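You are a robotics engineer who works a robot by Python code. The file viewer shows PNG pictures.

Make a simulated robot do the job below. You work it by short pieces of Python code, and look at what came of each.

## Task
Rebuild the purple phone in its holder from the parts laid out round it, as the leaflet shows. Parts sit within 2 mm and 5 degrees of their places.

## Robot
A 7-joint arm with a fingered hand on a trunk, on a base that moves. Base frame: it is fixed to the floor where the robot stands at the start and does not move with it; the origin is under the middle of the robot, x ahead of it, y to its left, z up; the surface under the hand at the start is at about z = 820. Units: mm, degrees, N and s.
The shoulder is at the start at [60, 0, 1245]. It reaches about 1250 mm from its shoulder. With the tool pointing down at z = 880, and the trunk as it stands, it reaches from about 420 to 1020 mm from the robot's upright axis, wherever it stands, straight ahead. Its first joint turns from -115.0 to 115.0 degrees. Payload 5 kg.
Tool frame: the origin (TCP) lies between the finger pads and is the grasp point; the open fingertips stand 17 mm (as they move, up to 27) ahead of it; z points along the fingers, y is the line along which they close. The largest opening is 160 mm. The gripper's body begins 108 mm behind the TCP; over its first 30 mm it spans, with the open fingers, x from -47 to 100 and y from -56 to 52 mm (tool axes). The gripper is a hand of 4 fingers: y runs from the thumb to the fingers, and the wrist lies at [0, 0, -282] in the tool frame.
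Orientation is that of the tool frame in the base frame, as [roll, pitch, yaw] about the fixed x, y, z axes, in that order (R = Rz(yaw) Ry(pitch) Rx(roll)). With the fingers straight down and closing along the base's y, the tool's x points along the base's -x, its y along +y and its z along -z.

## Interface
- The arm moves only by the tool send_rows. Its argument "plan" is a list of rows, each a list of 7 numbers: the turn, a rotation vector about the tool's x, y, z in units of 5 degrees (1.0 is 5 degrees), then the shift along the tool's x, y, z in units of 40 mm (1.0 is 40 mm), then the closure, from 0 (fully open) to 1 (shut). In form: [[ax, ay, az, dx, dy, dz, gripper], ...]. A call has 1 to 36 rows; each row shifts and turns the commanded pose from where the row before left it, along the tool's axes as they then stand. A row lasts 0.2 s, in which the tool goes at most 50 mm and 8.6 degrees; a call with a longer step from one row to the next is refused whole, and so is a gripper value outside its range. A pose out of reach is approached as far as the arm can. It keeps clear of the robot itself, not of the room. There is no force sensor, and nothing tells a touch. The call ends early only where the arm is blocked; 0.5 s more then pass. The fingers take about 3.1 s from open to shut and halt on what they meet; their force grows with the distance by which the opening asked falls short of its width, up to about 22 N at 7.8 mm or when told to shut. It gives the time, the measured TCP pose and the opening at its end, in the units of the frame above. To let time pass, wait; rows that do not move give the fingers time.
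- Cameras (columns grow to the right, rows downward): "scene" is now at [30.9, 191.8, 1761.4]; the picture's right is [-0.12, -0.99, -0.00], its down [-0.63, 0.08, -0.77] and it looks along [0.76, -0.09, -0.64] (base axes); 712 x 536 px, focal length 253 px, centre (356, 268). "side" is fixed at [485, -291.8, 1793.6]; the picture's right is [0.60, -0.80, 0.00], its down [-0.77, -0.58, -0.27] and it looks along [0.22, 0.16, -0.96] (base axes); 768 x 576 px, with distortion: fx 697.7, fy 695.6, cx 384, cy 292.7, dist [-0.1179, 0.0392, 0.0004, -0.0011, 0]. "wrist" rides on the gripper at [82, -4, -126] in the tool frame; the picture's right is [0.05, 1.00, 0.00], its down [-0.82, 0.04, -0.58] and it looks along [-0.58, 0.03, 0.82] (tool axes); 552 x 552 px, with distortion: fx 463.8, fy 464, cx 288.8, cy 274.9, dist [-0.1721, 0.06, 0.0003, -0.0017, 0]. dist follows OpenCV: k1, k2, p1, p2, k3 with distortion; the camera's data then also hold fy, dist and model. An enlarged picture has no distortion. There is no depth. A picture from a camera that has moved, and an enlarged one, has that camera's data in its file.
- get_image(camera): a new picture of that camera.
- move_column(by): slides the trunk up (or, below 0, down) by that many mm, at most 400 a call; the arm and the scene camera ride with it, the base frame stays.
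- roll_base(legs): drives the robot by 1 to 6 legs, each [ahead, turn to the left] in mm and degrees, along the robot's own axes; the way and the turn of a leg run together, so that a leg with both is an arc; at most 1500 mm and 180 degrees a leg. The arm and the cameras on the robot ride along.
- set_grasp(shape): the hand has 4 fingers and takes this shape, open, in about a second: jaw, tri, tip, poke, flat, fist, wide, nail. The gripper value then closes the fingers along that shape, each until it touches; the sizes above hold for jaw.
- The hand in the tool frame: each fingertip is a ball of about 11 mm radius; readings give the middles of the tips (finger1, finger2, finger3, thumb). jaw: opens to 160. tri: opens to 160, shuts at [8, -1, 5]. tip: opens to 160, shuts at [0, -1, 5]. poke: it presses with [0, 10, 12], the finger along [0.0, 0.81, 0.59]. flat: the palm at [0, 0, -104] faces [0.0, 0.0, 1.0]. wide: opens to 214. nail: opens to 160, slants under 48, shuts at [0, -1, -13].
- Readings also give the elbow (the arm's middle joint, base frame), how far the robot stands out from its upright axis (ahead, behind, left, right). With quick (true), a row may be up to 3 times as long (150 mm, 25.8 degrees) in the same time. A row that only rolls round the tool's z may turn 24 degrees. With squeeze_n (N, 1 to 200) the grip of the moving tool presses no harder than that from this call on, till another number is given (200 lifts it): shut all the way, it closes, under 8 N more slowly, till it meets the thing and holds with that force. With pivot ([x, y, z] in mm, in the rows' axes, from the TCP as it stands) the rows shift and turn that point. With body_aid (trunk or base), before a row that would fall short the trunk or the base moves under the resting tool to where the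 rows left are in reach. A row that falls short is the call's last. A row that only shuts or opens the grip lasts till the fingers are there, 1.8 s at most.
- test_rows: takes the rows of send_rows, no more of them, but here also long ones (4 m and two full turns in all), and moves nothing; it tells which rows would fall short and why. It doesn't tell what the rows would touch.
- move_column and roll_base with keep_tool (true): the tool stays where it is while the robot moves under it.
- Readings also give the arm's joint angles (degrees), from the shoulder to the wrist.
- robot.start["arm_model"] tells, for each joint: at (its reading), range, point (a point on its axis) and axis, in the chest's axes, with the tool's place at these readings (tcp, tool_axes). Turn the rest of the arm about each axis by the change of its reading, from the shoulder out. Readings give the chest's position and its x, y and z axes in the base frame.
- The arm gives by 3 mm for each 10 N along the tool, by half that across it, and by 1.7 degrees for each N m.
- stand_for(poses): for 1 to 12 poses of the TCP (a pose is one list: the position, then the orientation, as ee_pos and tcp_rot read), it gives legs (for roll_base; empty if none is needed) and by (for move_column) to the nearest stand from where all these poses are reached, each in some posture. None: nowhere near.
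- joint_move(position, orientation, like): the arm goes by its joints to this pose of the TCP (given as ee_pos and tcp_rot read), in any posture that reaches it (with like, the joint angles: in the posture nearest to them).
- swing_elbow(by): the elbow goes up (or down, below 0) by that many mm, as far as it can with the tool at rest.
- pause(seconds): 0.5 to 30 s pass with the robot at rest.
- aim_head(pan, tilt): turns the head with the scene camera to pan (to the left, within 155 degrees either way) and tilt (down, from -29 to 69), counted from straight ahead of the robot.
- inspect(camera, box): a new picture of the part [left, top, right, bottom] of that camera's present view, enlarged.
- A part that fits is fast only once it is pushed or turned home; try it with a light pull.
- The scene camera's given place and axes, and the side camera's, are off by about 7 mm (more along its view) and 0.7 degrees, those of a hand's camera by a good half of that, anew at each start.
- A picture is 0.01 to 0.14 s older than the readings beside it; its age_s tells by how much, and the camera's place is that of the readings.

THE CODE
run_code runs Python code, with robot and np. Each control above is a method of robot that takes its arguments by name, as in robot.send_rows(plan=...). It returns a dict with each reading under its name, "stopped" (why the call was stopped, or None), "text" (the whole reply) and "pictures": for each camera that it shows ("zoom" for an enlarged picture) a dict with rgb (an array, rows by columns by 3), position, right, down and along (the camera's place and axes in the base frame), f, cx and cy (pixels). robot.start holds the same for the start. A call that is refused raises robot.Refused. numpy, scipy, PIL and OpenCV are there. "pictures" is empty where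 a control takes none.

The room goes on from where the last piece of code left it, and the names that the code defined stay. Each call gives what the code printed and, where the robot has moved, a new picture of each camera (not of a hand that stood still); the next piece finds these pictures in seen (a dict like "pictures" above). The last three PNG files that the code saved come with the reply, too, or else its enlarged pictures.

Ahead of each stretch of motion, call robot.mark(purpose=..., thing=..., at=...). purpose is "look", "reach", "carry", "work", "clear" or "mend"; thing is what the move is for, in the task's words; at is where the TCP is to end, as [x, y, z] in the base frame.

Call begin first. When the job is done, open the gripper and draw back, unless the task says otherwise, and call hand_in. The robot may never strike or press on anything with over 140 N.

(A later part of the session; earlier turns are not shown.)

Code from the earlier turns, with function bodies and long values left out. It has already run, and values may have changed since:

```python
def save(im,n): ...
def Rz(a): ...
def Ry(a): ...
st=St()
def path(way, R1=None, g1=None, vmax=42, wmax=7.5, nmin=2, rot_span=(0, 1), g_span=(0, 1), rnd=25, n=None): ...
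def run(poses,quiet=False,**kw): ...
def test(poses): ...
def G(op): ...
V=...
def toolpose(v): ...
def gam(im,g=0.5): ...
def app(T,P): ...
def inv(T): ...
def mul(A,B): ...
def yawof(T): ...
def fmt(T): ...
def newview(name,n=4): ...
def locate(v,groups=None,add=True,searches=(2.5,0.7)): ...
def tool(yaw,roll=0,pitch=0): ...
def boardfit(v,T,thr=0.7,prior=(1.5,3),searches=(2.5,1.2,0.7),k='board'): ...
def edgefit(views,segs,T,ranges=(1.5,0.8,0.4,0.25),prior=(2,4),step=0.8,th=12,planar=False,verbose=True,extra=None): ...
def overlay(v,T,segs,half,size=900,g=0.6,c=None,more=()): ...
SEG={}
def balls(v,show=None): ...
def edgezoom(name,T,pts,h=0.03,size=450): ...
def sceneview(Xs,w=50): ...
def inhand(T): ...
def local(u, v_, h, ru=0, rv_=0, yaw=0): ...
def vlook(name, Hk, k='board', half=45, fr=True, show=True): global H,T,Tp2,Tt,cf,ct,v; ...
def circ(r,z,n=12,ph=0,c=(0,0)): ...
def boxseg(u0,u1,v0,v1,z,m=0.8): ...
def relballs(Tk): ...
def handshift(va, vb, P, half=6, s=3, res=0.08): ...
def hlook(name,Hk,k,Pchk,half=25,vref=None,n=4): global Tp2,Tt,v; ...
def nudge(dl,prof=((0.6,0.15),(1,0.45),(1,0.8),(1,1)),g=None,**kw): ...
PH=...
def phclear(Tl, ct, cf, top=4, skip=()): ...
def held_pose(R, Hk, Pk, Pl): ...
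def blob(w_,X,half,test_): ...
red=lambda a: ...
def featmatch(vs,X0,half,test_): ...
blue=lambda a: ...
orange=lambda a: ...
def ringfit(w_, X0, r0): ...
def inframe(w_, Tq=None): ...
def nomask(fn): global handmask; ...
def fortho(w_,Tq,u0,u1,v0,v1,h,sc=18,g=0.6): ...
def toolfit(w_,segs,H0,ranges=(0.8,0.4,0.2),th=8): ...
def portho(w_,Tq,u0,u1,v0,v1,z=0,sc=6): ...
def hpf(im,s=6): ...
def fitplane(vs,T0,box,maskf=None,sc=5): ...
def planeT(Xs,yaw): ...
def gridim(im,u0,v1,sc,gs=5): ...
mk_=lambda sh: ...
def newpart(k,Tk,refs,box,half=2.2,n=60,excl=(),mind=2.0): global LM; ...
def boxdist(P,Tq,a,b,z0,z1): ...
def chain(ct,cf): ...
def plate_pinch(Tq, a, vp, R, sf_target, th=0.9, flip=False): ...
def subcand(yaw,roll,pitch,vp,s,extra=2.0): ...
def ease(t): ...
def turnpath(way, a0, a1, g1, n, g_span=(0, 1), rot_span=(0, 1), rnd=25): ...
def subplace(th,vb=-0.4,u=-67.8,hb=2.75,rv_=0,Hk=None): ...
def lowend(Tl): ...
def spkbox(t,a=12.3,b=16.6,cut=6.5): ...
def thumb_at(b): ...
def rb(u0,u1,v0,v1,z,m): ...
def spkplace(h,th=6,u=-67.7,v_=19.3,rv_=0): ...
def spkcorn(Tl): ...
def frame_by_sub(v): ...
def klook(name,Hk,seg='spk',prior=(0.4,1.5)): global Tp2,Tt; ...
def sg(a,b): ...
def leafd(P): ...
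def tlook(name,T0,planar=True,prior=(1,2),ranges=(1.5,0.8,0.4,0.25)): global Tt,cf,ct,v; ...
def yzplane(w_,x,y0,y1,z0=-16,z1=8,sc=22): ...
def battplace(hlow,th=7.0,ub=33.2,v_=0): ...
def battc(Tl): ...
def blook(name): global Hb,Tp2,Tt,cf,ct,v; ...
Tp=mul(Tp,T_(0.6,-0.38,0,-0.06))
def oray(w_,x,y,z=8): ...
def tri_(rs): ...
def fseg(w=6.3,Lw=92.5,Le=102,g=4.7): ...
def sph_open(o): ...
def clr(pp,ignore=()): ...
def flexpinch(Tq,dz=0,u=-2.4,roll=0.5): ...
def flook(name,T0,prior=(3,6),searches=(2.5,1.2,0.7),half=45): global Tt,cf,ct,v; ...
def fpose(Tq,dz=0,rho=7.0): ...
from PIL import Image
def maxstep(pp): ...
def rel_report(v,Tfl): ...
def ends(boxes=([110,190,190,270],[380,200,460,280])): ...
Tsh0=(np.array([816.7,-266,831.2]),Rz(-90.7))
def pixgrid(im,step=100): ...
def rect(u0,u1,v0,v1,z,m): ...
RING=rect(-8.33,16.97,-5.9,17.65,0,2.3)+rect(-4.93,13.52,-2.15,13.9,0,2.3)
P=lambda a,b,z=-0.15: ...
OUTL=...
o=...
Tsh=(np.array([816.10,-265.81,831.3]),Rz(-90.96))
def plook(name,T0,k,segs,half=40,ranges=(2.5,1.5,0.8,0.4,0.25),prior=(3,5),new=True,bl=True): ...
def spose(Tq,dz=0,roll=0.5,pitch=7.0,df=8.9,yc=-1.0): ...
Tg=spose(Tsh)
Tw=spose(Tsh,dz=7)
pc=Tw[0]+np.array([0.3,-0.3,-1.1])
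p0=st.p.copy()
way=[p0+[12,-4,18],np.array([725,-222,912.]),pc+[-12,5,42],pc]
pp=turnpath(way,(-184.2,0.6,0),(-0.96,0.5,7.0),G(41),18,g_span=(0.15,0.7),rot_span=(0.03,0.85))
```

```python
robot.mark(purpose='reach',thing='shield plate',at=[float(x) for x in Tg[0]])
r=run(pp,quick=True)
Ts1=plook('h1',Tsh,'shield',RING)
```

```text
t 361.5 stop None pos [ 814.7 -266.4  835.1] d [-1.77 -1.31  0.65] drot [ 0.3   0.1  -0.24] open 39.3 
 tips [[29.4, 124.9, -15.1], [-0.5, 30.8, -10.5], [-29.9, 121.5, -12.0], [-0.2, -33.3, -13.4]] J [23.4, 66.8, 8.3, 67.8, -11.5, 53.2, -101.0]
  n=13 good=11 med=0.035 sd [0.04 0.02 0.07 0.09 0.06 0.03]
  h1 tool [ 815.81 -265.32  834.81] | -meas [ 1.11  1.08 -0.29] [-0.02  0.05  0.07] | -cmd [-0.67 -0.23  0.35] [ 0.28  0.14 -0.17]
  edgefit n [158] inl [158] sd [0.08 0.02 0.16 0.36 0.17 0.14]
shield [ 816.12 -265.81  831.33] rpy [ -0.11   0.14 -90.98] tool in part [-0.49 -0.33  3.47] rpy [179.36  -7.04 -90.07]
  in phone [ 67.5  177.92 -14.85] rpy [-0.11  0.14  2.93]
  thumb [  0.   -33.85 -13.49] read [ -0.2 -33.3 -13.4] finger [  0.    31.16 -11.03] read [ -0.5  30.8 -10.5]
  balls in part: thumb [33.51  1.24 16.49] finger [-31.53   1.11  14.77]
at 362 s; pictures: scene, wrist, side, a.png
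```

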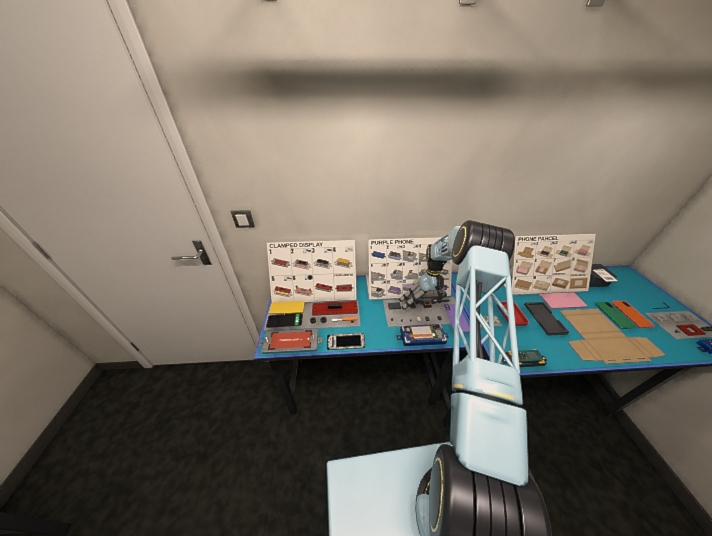

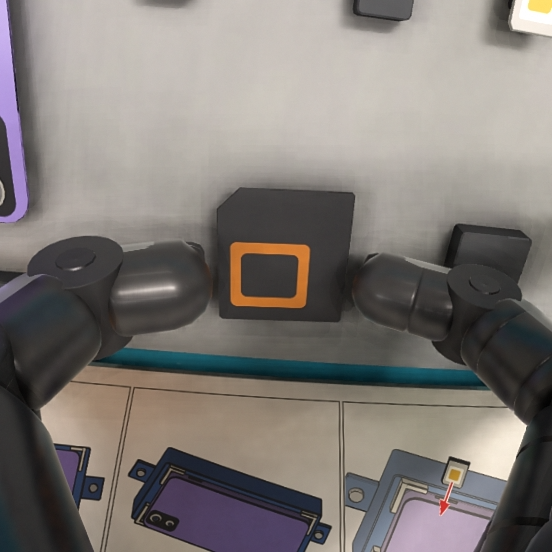

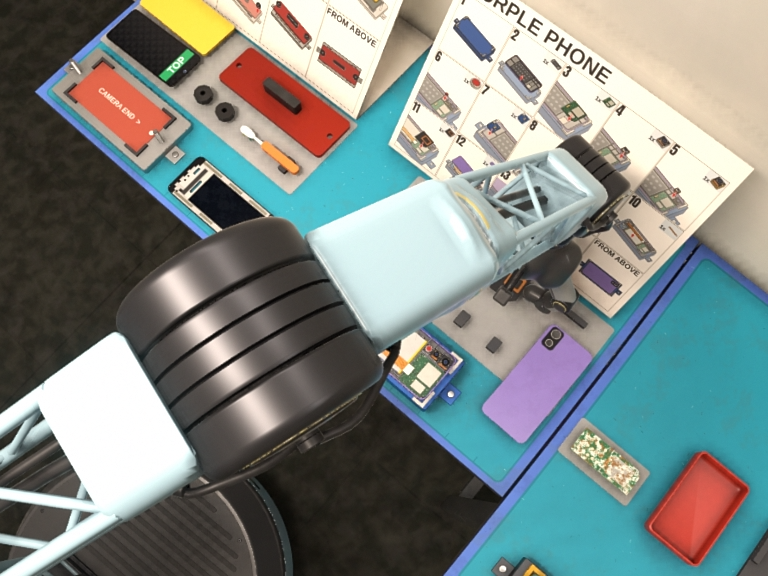

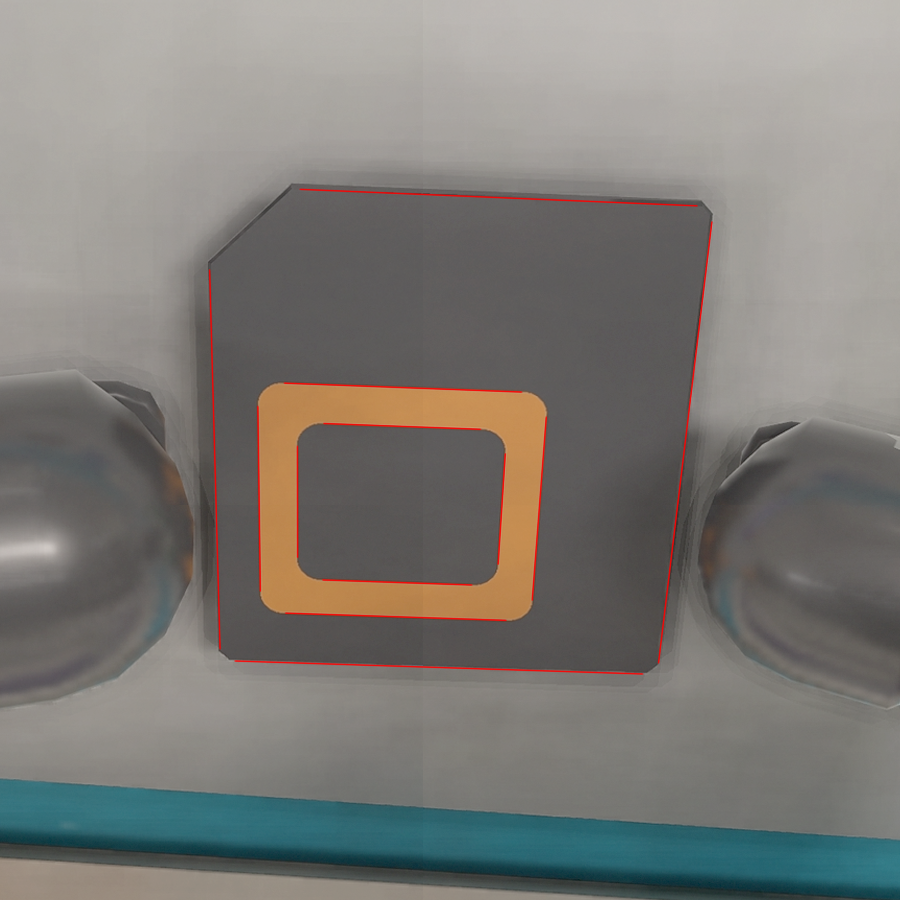

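```python
p0=st.p.copy()
pp=path([p0+[0.2,0,-6.2]],st.R,st.g,n=4)
r=run(pp,squeeze_n=3.0)
Ts2=plook('h2',Tsh,'shield',RING)
```

```text
t 362.8 stop None pos [ 816.5 -264.5  829.7] d [-0.17  0.59  1.45] drot [ 0.19 -0.   -0.23] open 39.3 
 tips [[29.4, 124.9, -15.1], [-0.5, 30.8, -10.5], [-29.5, 119.7, -10.7], [-0.2, -33.3, -13.4]] J [22.7, 67.0, 7.2, 67.7, -10.2, 52.8, -101.7]
  n=13 good=12 med=0.065 sd [0.04 0.02 0.05 0.07 0.06 0.03]
  h2 tool [ 816.28 -264.63  829.19] | -meas [-0.22 -0.13 -0.51] [0.38 0.19 0.16] | -cmd [-0.4   0.46  0.94] [ 0.58  0.19 -0.07]
  edgefit n [158] inl [158] sd [0.08 0.02 0.15 0.35 0.16 0.14]
shield [ 816.26 -265.8   831.1 ] rpy [ -0.24   0.44 -90.86] tool in part [-1.15  0.   -1.92] rpy [179.36  -6.97 -90.09]
  in phone [ 67.48 178.07 -15.08] rpy [-0.24  0.44  3.05]
  thumb [  0.   -33.79 -13.48] read [ -0.2 -33.3 -13.4] finger [  0.    31.18 -11.03] read [ -0.5  30.8 -10.5]
  balls in part: thumb [32.8   1.54 11.09] finger [-32.2    1.44   9.38]
at 363 s; pictures: scene, wrist, side, a.png
```

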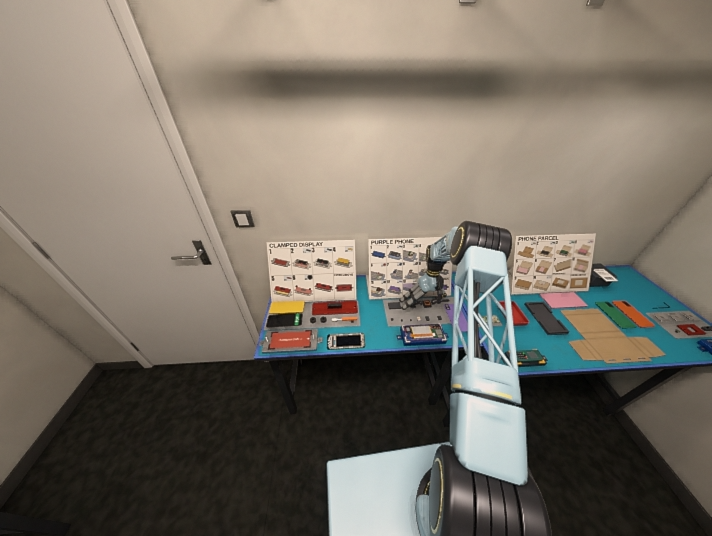

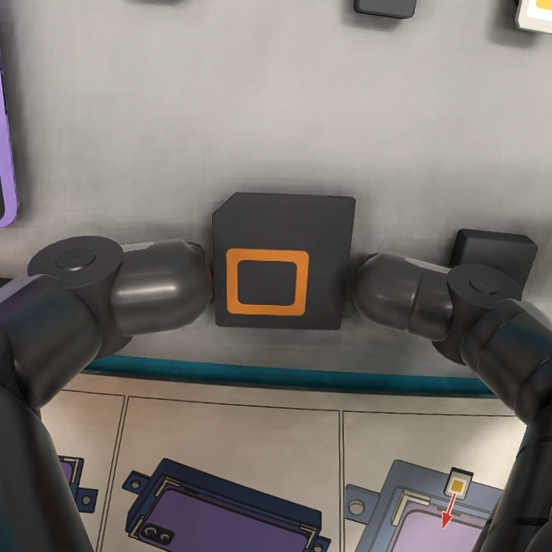

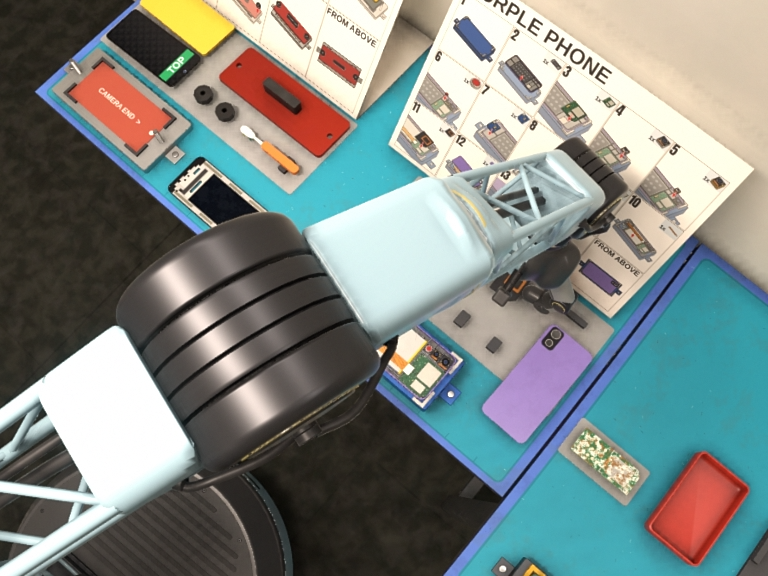

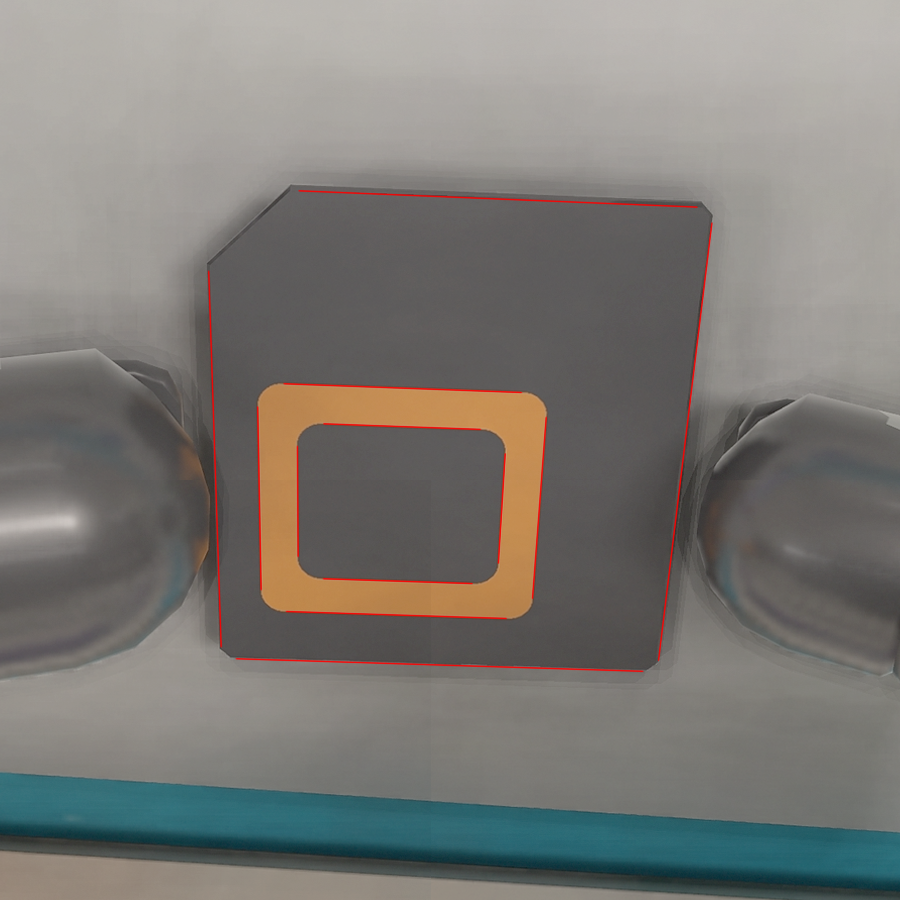

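```python
p0=st.p.copy()
pp=path([p0+[0.1,-0.3,-0.65]],st.R,G(37.3),n=3)
r=run(pp)
Ts3=plook('h3',Tsh,'shield',RING)
```

```text
t 363.8 stop None pos [ 816.1 -266.7  829. ] d [-0.67 -1.31  1.4 ] drot [ 0.29 -0.   -0.24] open 38.0 
 tips [[29.4, 124.9, -15.1], [-1.2, 29.1, -10.7], [-29.5, 124.9, -14.9], [0.0, -32.7, -14.0]] J [22.8, 67.2, 7.2, 67.5, -10.3, 52.8, -101.7]
  n=13 good=11 med=0.042 sd [0.05 0.02 0.08 0.1  0.07 0.04]
  h3 tool [ 816.17 -265.85  828.34] | -meas [ 0.07  0.85 -0.66] [-0.24  0.03 -0.03] | -cmd [-0.61 -0.46  0.74] [ 0.06  0.02 -0.27]
  edgefit n [158] inl [158] sd [0.08 0.02 0.15 0.34 0.16 0.14]
shield [ 816.06 -265.79  831.4 ] rpy [ -0.05  -0.07 -91.04] tool in part [ 0.05  0.11 -3.06] rpy [179.37  -6.97 -90.11]
  in phone [ 67.49 177.86 -14.78] rpy [-0.05 -0.07  2.87]
  thumb [  0.   -32.33 -13.47] read [  0.  -32.7 -14. ] finger [  0.    29.85 -11.04] read [ -1.2  29.1 -10.7]
  balls in part: thumb [32.53  1.64  9.96] finger [-29.67   1.55   8.22]
at 364 s; pictures: scene, wrist, side, a.png
```

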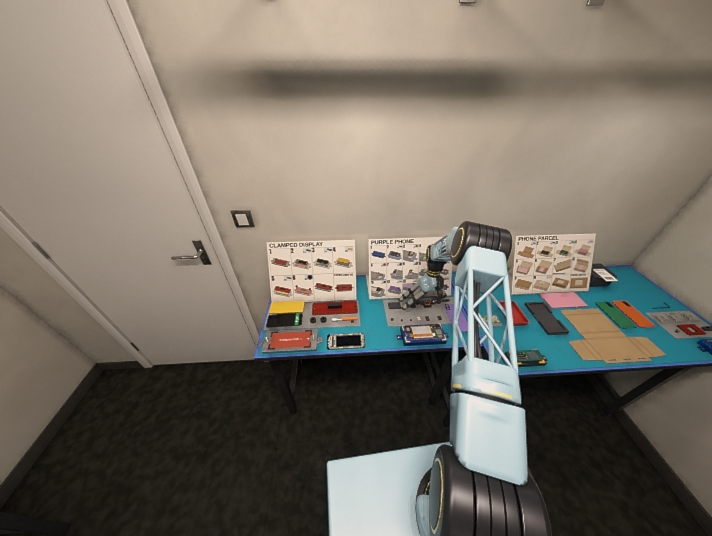

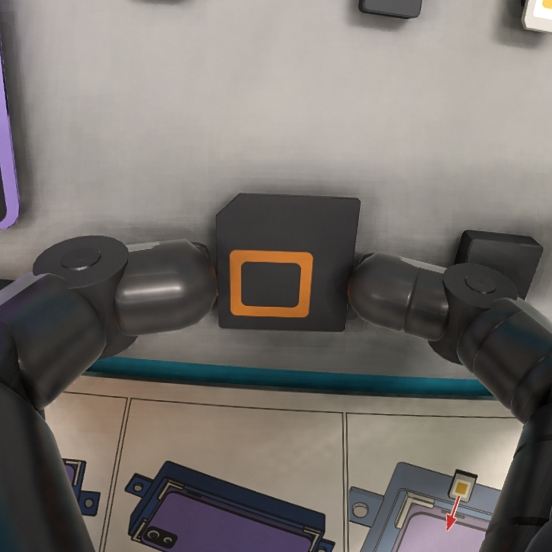

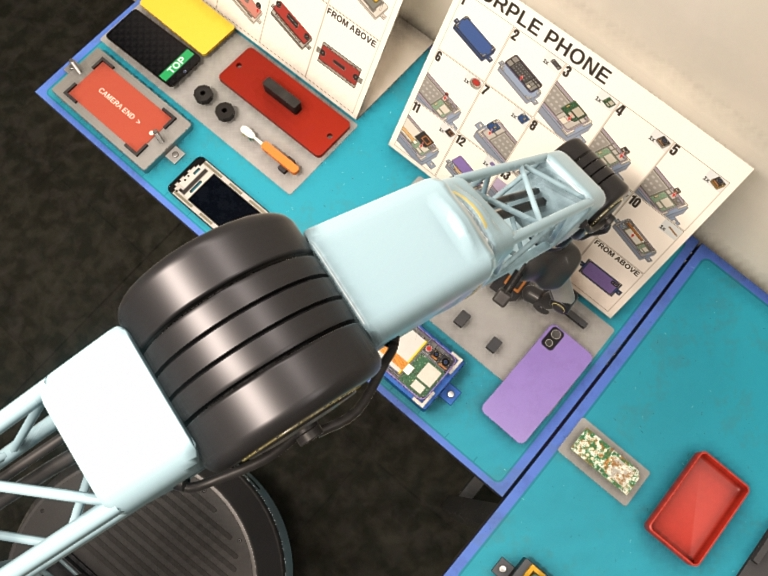

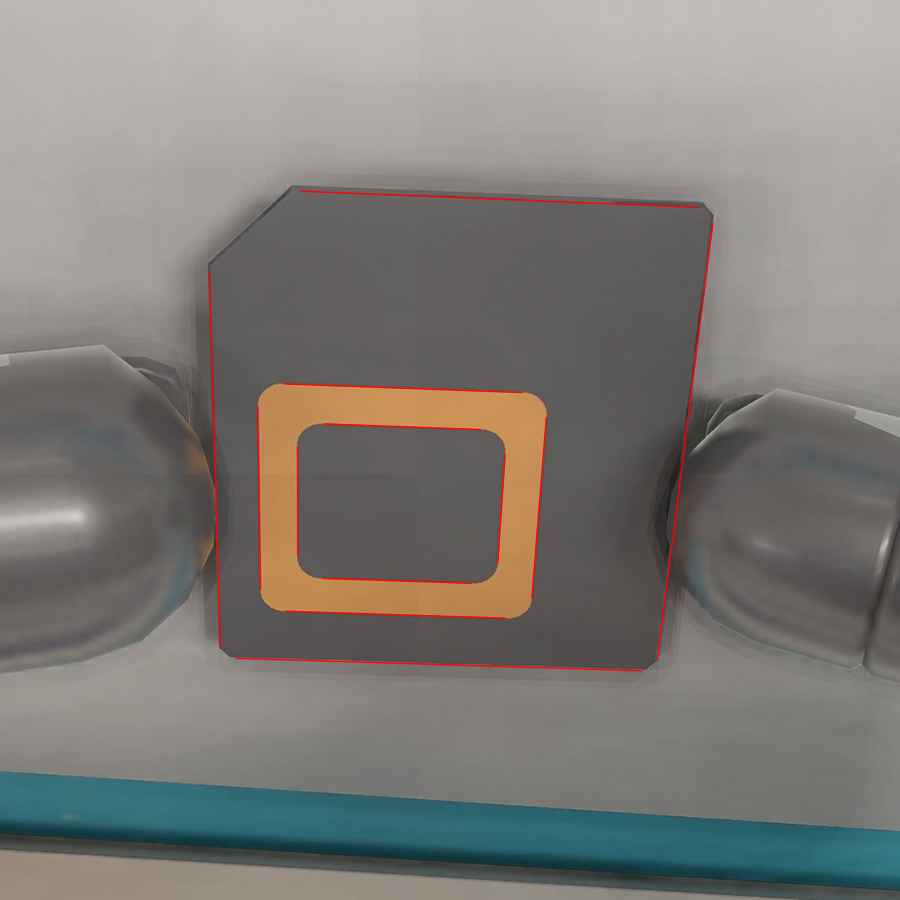

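```python
pp=[(st.p,st.R,G(o)) for o in (34,31.5,29,29,29)]
r=run(pp,squeeze_n=3.5)
Ts4=plook('h4',Tsh,'shield',RING)
```

```text
t 365.5 stop None pos [ 817.1 -264.8  828.2] d [0.33 0.59 0.6 ] drot [ 0.3   0.1  -0.04] open 33.0 
 tips [[30.1, 109.4, -2.4], [-0.1, 26.1, -12.3], [-29.9, 111.8, -4.3], [0.7, -29.7, -13.6]] J [22.9, 67.1, 7.4, 67.5, -10.2, 52.9, -101.9]
  n=12 good=11 med=0.036 sd [0.04 0.02 0.07 0.13 0.08 0.04]
  h4 tool [ 816.2  -265.03  828.4 ] | -meas [-0.9  -0.23  0.2 ] [ 0.08 -0.28 -0.23] | -cmd [-0.57  0.37  0.8 ] [ 0.38 -0.19 -0.27]
  edgefit n [145] inl [145] sd [0.09 0.02 0.18 0.36 0.18 0.16]
shield [ 816.13 -265.81  831.29] rpy [ -0.07   0.11 -90.94] tool in part [-0.78  0.06 -2.89] rpy [179.23  -6.75 -90.19]
  in phone [ 67.5  177.94 -14.89] rpy [-0.07  0.11  2.97]
  thumb [  0.   -30.74 -13.68] read [  0.7 -29.7 -13.6] finger [  0.    26.89 -11.21] read [ -0.1  26.1 -12.3]
  balls in part: thumb [30.15  1.51 10.28] finger [-27.5    1.51   8.6 ]
at 365 s; pictures: scene, wrist, side, a.png
```

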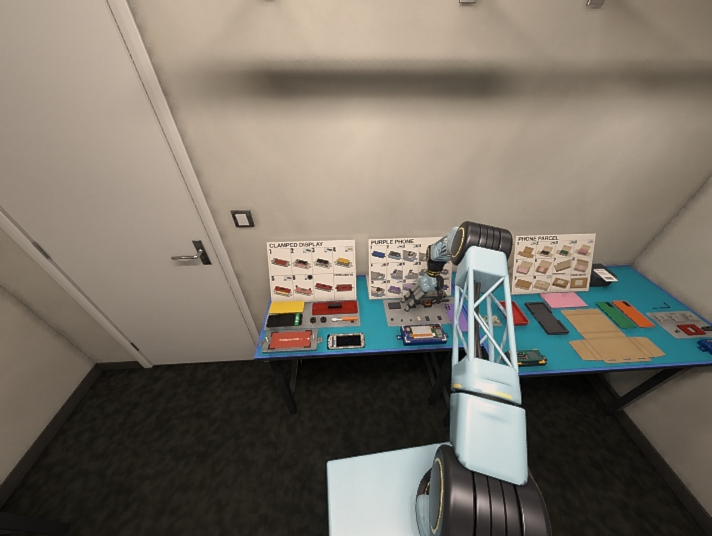

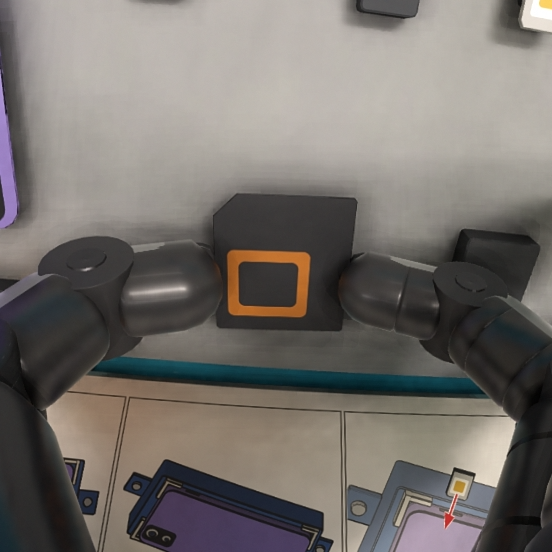

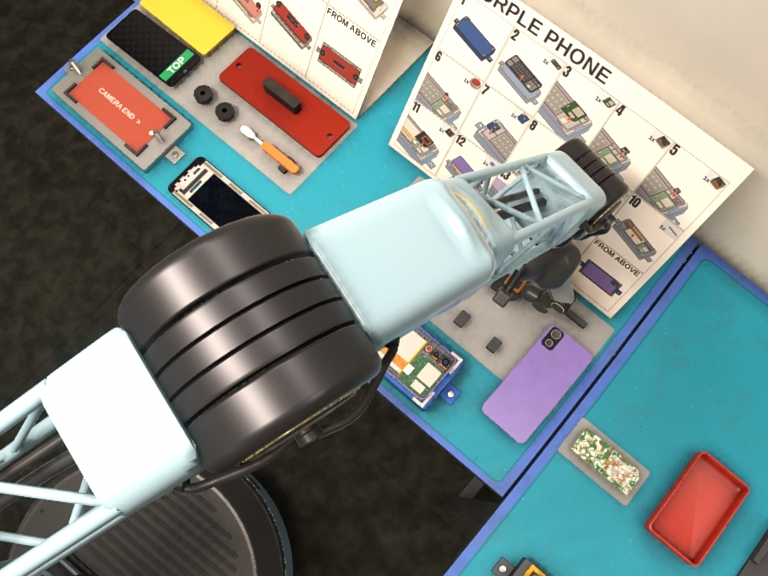

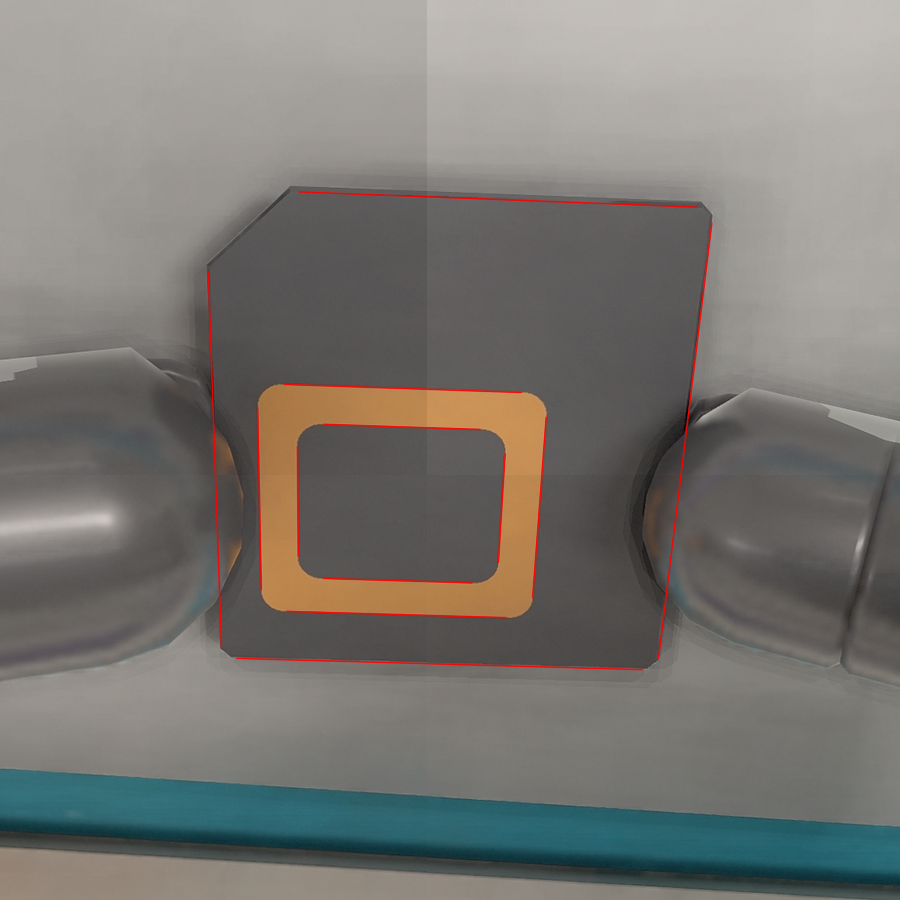

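```python
Hs=mul(inv(toolpose(V['h4'])),Ts4)
robot.mark(purpose='carry',thing='shield plate',at=[float(x) for x in app(Tp,np.array([58.3,-11.5,9.0]))])
p0=st.p.copy()
pp=[(p0+[0,0,h],st.R,st.g) for h in (1.5,4.5,8,10)]
r=run(pp)
Ts5=plook('h5',lambda Tt:mul(Tt,Hs),'shield',RING)
```

```text
t 366.6 stop None pos [ 817.9 -265.9  838.6] d [ 1.13 -0.51  1.  ] drot [ 0.19 -0.   -0.23] open 33.0 
 tips [[29.3, 107.8, -2.2], [-0.1, 26.1, -12.3], [-30.2, 109.0, -3.8], [0.7, -29.7, -13.6]] J [22.8, 66.4, 7.3, 67.7, -10.2, 53.4, -101.7]
  n=4 good=4 med=0.041 sd [0.04 0.14 0.2  0.2  0.16 0.02]
  h5 tool [ 817.39 -265.83  838.44] | -meas [-0.51  0.07 -0.16] [-0.2   0.04 -0.04] | -cmd [ 0.62 -0.43  0.84] [-0.01  0.04 -0.26]
  edgefit n [145] inl [145] sd [0.09 0.02 0.18 0.36 0.18 0.15]
shield [ 817.34 -266.59  841.34] rpy [ -0.3   -0.27 -90.94] tool in part [-0.78  0.06 -2.89] rpy [179.23  -6.74 -90.19]
  in phone [ 68.2  179.19  -4.84] rpy [-0.3  -0.27  2.97]
  thumb [  0.   -30.74 -13.63] read [  0.7 -29.7 -13.6] finger [  0.    26.89 -11.18] read [ -0.1  26.1 -12.3]
  balls in part: thumb [30.14  1.51 10.23] finger [-27.52   1.5    8.57]
at 367 s; pictures: scene, wrist, side, a.png
```

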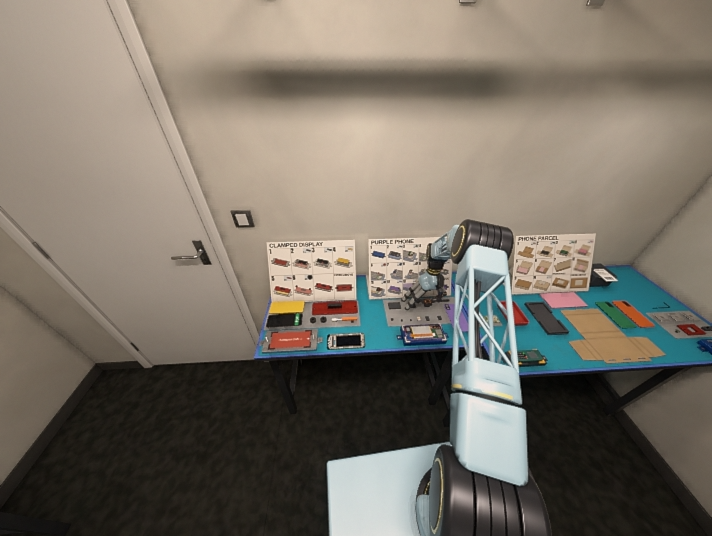

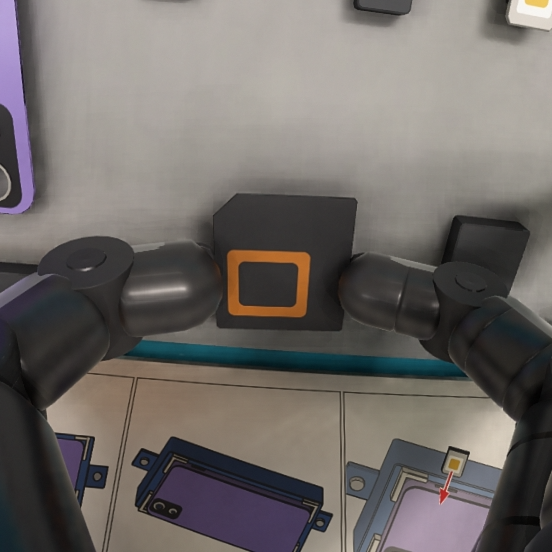

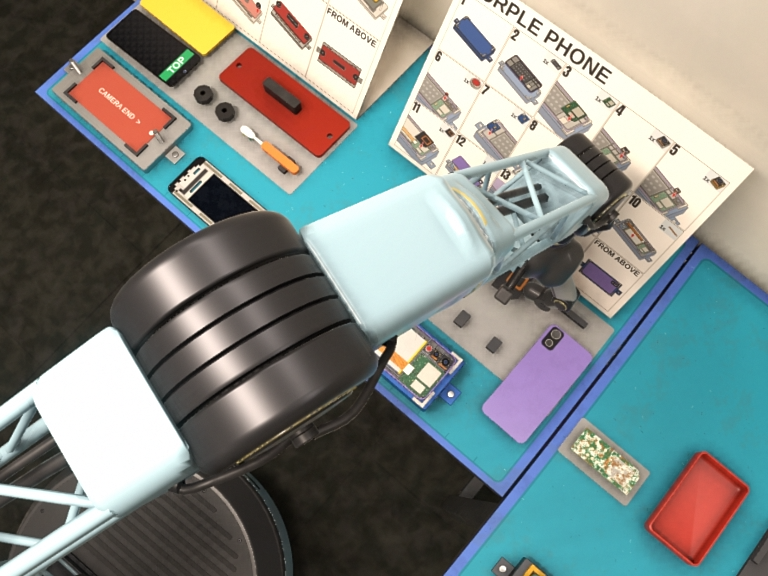

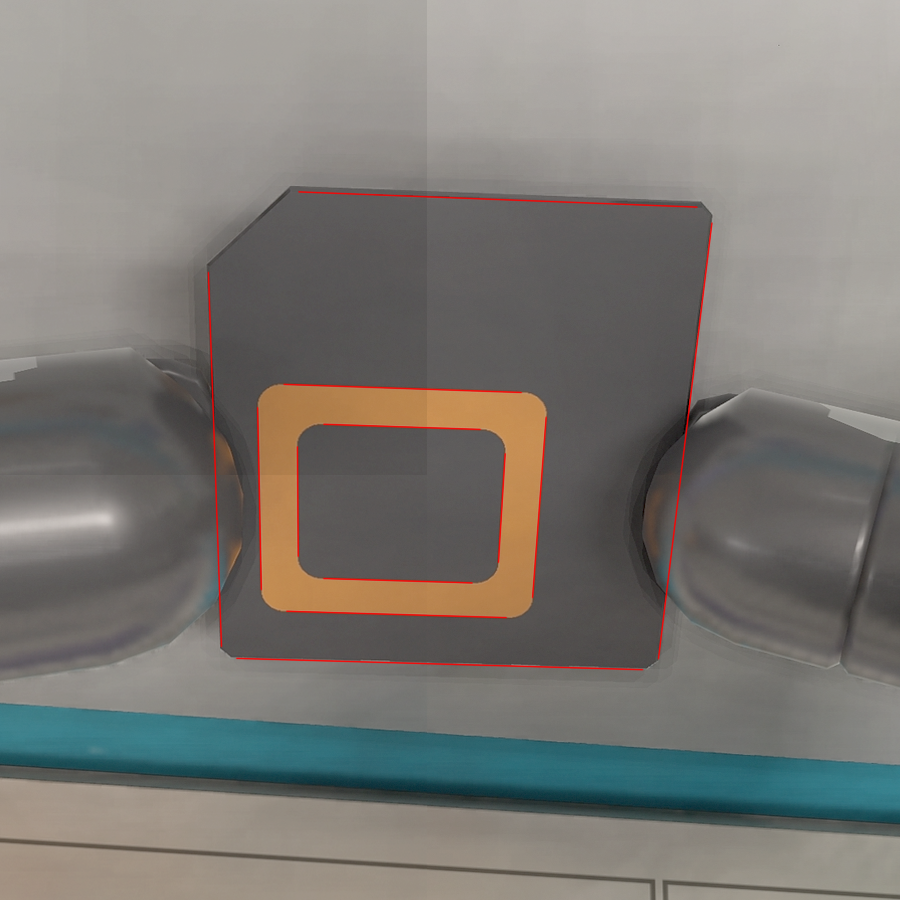

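```python
Tb0=mul(Tp,(np.array([58.2,-11.3,6.0]),np.eye(3)))
for nm in ('f18','f20','t14'):
    try:
        Tb_=boardfit(V[nm],Tb0,k='board'); print(nm,fmt(mul(inv(Tp),Tb_)))
    except Exception as e: print(nm,e)
Hs=mul(inv(toolpose(V['h5'])),Ts5)
ct=np.array([0,-30.74,-13.65]); cf=np.array([0,26.89,-11.2])
PH['flex']=(-66.3,43.8,-22.7,-9.3,8.0)
for phi in (4,4.5,5):
  for he in (10.4,11):
    hc=he+20.87*np.sin(np.radians(phi))
    Tl=mul((np.array([58.2,-11.7,hc]),Ry(phi)),inv(Hs))
    print(phi,he,fmt(Tl),phclear(Tl,ct,cf,top=3),[app(Tl,np.array(s)).round(1) for s in ([29.3,108,-2.2],[-30.2,109,-3.5])])
```

```text
n=27 good=18 med=0.073 sd [0.1  0.08 0.19 0.16 0.16 0.05]
f18 [ 58.14 -12.04   6.64] rpy [ 0.63  0.08 -0.22]
  n=30 good=20 med=0.072 sd [0.08 0.07 0.16 0.12 0.13 0.04]
f20 [ 58.51 -11.54   7.  ] rpy [ 0.61 -0.17 -0.32]
  n=35 good=24 med=0.050 sd [0.02 0.04 0.14 0.36 0.23 0.08]
t14 [ 58.56 -11.91   6.46] rpy [ 0.12 -0.46 -0.06]
4 10.4 [ 57.22 -11.64   9.03] rpy [175.21  -6.74 -89.72] [(-0.21, 't', 'rim+u'), (3.34, 'f', 'flex'), (3.62, 't', 'board')] [array([-50.1, -40. ,  23.6]), array([-51.3,  19.3,  18. ])]
4 11 [ 57.22 -11.64   9.63] rpy [175.21  -6.74 -89.72] [(0.29, 't', 'rim+u'), (3.94, 'f', 'flex'), (4.13, 't', 'board')] [array([-50.1, -40. ,  24.2]), array([-51.3,  19.3,  18.6])]
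4.5 10.4 [ 57.2  -11.64   9.22] rpy [174.7   -6.74 -89.66] [(-0.24, 't', 'rim+u'), (3.59, 't', 'board'), (3.76, 'f', 'flex')] [array([-50. , -40. ,  24.7]), array([-51.2,  19.3,  19.1])]
4.5 11 [ 57.2  -11.64   9.82] rpy [174.7   -6.74 -89.66] [(0.26, 't', 'rim+u'), (4.09, 't', 'board'), (4.36, 'f', 'flex')] [array([-50. , -40. ,  25.3]), array([-51.2,  19.3,  19.7])]
5 10.4 [ 57.17 -11.64   9.41] rpy [174.2   -6.74 -89.6 ] [(-0.27, 't', 'rim+u'), (3.55, 't', 'board'), (4.17, 'f', 'flex')] [array([-49.9, -40. ,  25.9]), array([-51.1,  19.3,  20.3])]
5 11 [ 57.17 -11.64  10.01] rpy [174.2   -6.74 -89.6 ] [(0.22, 't', 'rim+u'), (4.05, 't', 'board'), (4.77, 'f', 'flex')] [array([-49.9, -40. ,  26.5]), array([-51.1,  19.3,  20.9])]
at 367 s; pictures: none, as the robot has not moved
```

```python
phi=4.5
def shpose(he,u=58.1,v_=-11.9,yaw=-0.15,phi=4.5):
    return (np.array([u,v_,he+20.87*np.sin(np.radians(phi))]),Rz(yaw)@Ry(phi))
Tw=mul(Tp,mul(shpose(10.7+6),inv(Hs)))
pc=Tw[0]+np.array([0.2,0.0,-0.9]); Rc=Tw[1]
p0=st.p.copy()
way=[p0+[-10,1,24],np.array([730,-255,882.]),pc+[16,-2,19],pc]
pp=path(way,Rc,st.g,n=13,rot_span=(0.1,0.8),rnd=20)
print(maxstep(pp),[q[0].round(0) for q in pp])
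r=run(pp)
Ts6=plook('h6',lambda Tt:mul(Tt,Hs),'shield',RING,half=50)
```

```text
(np.float64(24.598637188853157), np.float64(0.9547119927256206)) [array([ 815., -265.,  841.]), array([ 812., -265.,  850.]), array([ 801., -264.,  861.]), array([ 783., -262.,  868.]), array([ 762., -259.,  873.]), array([ 739., -256.,  879.]), array([ 715., -253.,  882.]), array([ 691., -250.,  881.]), array([ 669., -248.,  880.]), array([ 649., -245.,  879.]), array([ 636., -244.,  871.]), array([ 630., -243.,  864.]), array([ 628., -242.,  861.])]
t 369.6 stop None pos [ 627.5 -242.4  860.9] d [-0.2   0.09  0.1 ] drot [-0.09  0.17  0.13] open 33.0 
 tips [[29.3, 107.8, -2.2], [-0.1, 26.0, -10.7], [-30.2, 109.0, -3.8], [0.7, -29.7, -13.6]] J [31.6, 50.6, 9.7, 103.1, -9.0, 35.5, -103.3]
  n=33 good=25 med=0.082 sd [0.02 0.02 0.05 0.01 0.02 0.01]
  h6 tool [ 627.66 -241.94  861.43] | -meas [0.16 0.46 0.53] [-0.11  0.07  0.04] | -cmd [-0.04  0.55  0.64] [-0.19  0.24  0.17]
  edgefit n [145] inl [145] sd [0.09 0.03 0.18 0.36 0.18 0.15]
shield [ 627.58 -242.97  864.23] rpy [ -0.29   4.29 -93.91] tool in part [-0.81  0.03 -2.87] rpy [179.23  -6.67 -90.19]
  in phone [ 57.57 -11.73  18.05] rpy [-0.29  4.29  0.  ]
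  thumb [  0.   -30.73 -13.72] read [  0.7 -29.7 -13.6] finger [  0.    26.89 -11.27] read [ -0.1  26.  -10.7]
  balls in part: thumb [30.1   1.47 10.35] finger [-27.55   1.47   8.68]
at 370 s; pictures: scene, wrist, side, a.png
```

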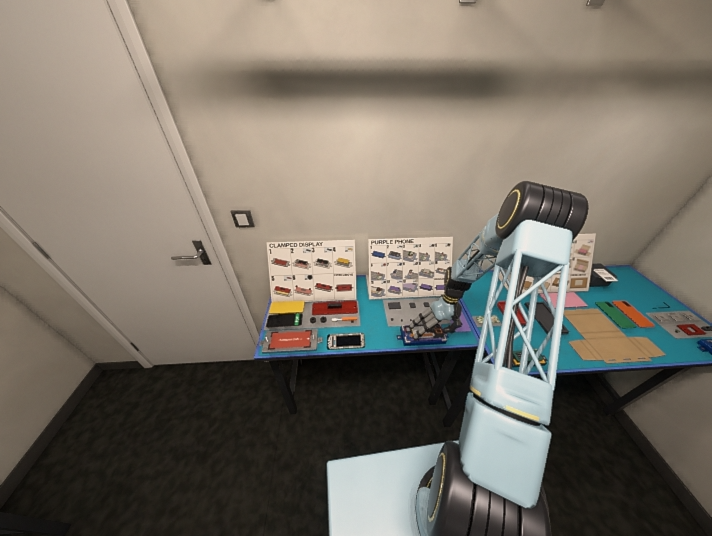

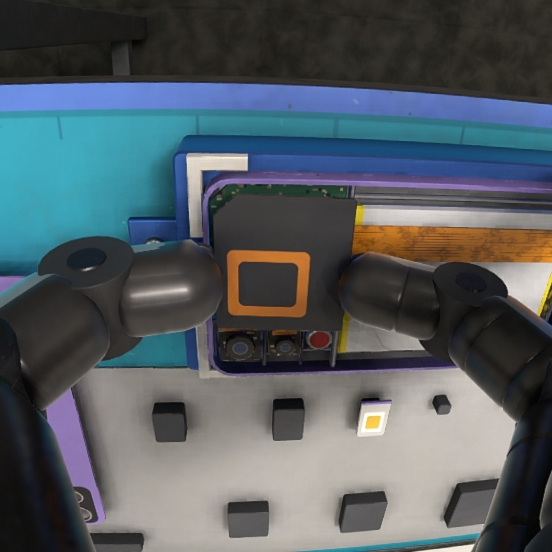

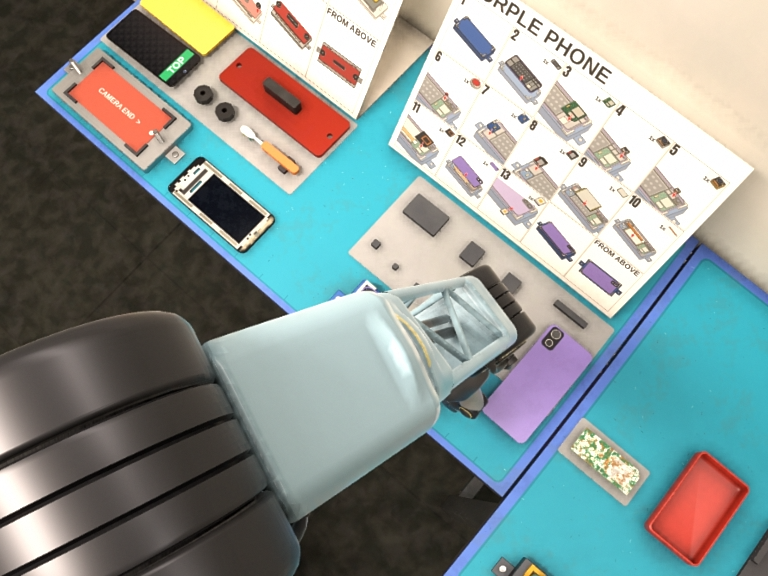

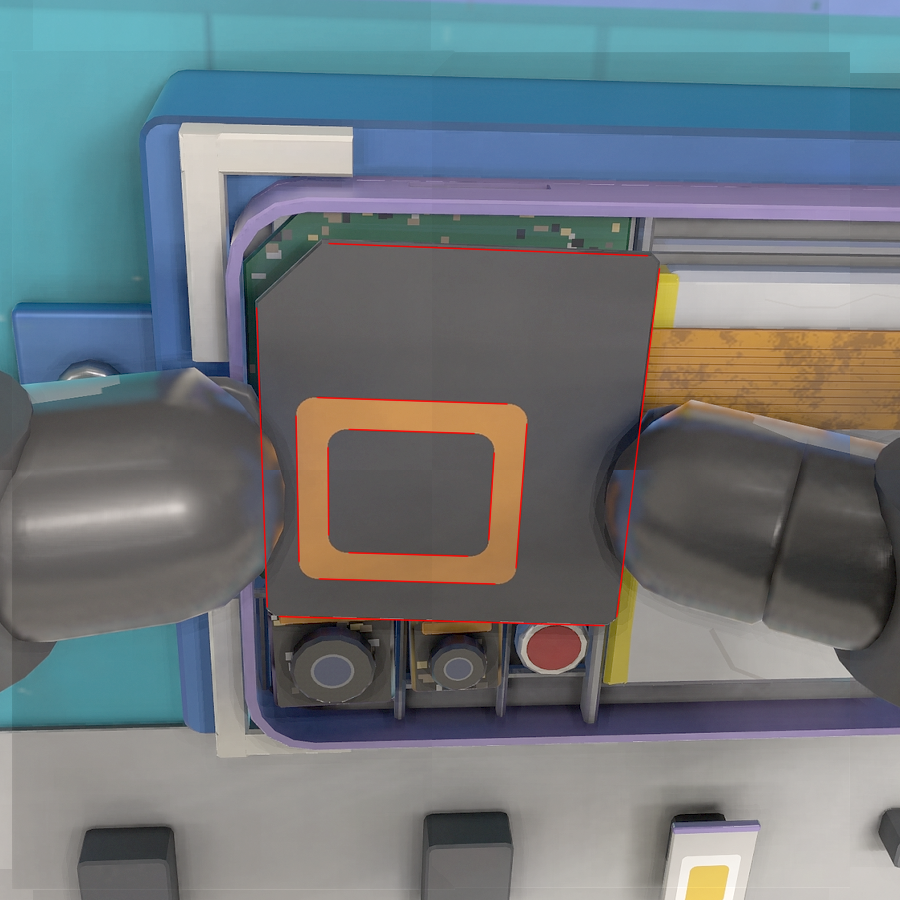

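```python
P=lambda a,b,z=9.4:np.array([a,b,z],float)
RIM6=[(P(0,-36.47),P(70,-36.47)),(P(80.45,-27),P(80.45,-16)),(P(81.8,-27),P(81.8,-16)),(P(80.45,17),P(80.45,27)),(P(81.8,17),P(81.8,27)),(P(20,36.47),P(70,36.47)),(P(20,37.85),P(70,37.85))]
To=edgefit([V['h6']],RIM6,Tp,ranges=(1.0,0.6,0.4,0.25),planar=True)
print(fmt(To), fmt(mul(inv(Tp),To))); print('shield in frame',fmt(mul(inv(To),Ts6)))
im=portho(V['h6'],Tp,10,95,-45,45,z=9.4,sc=14)
Image.fromarray(gridim(gam(im,0.7),10,45,14,5)).save('a.png')
```

```text
edgefit n [260] inl [202] sd [0.02 0.02 2.   4.   4.   0.03]
[ 643.66 -186.5   846.18] rpy [  0.     0.   -93.88] [0.14 0.46 0.  ] rpy [0.   0.   0.03]
shield in frame [ 57.42 -12.23  18.05] rpy [-0.29  4.29 -0.03]
at 370 s; pictures: a.png
```

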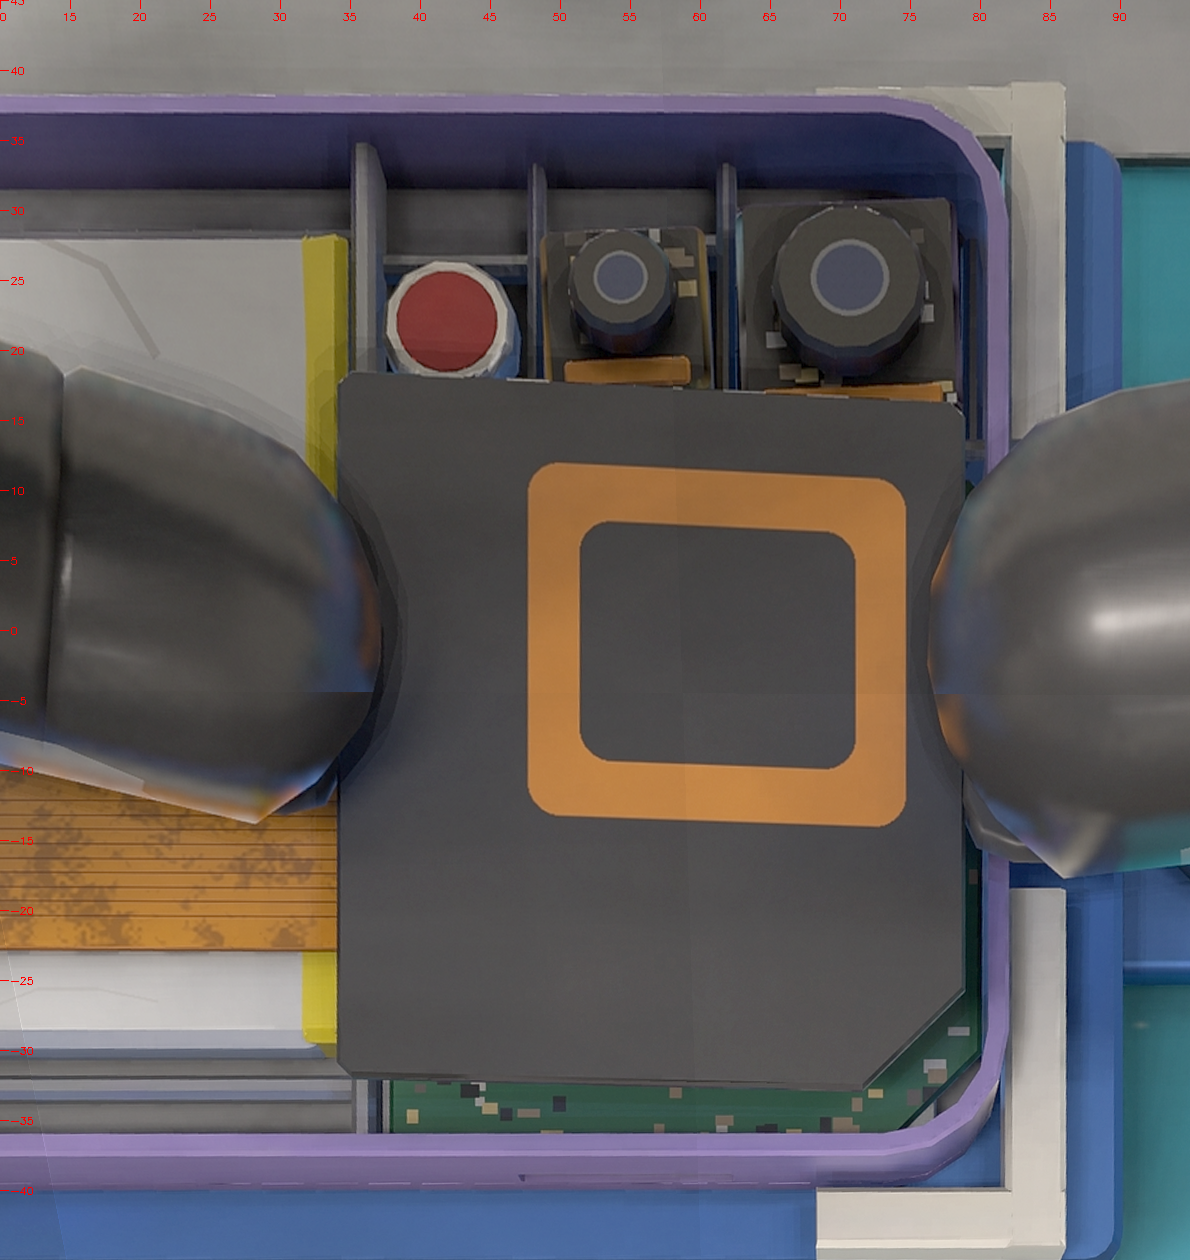

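```python
p0=st.p.copy(); lat=Tp[1]@np.array([0.5,0.0,0])
pp=[(p0+lat*a+[0,0,-h],st.R,st.g) for a,h in ((0.7,1.5),(1,3.8),(1,5.5),(1,6.3))]
r=run(pp)
Ts7=plook('h7',lambda Tt:mul(Tt,Hs),'shield',RING,half=50)
```

```text
t 370.6 stop None pos [ 626.5 -243.3  856. ] d [-1.17 -0.31  1.5 ] drot [-0.09  0.17  0.13] open 32.9 
 tips [[29.3, 107.8, -2.2], [0.0, 27.5, -11.4], [-30.2, 109.0, -3.8], [0.7, -29.7, -13.6]] J [31.6, 51.0, 9.6, 102.9, -9.1, 35.2, -103.3]
  n=31 good=23 med=0.094 sd [0.02 0.03 0.05 0.02 0.02 0.01]
  h7 tool [ 627.44 -243.21  856.56] | -meas [0.94 0.09 0.56] [-0.14  0.06  0.04] | -cmd [-0.23 -0.22  2.06] [-0.23  0.22  0.17]
  edgefit n [148] inl [148] sd [0.09 0.03 0.17 0.35 0.17 0.15]
shield [ 627.4  -243.93  859.42] rpy [ -0.29   3.47 -93.82] tool in part [-0.55  0.01 -2.9 ] rpy [178.44  -6.65 -90.19]
  in phone [ 58.54 -11.85  13.24] rpy [-0.29  3.47  0.09]
  thumb [  0.   -30.52 -13.96] read [  0.7 -29.7 -13.6] finger [  0.    27.09 -11.15] read [  0.   27.5 -11.4]
  balls in part: thumb [30.35  1.43 10.14] finger [-27.32   1.47   8.91]
at 371 s; pictures: scene, wrist, side, a.png
```

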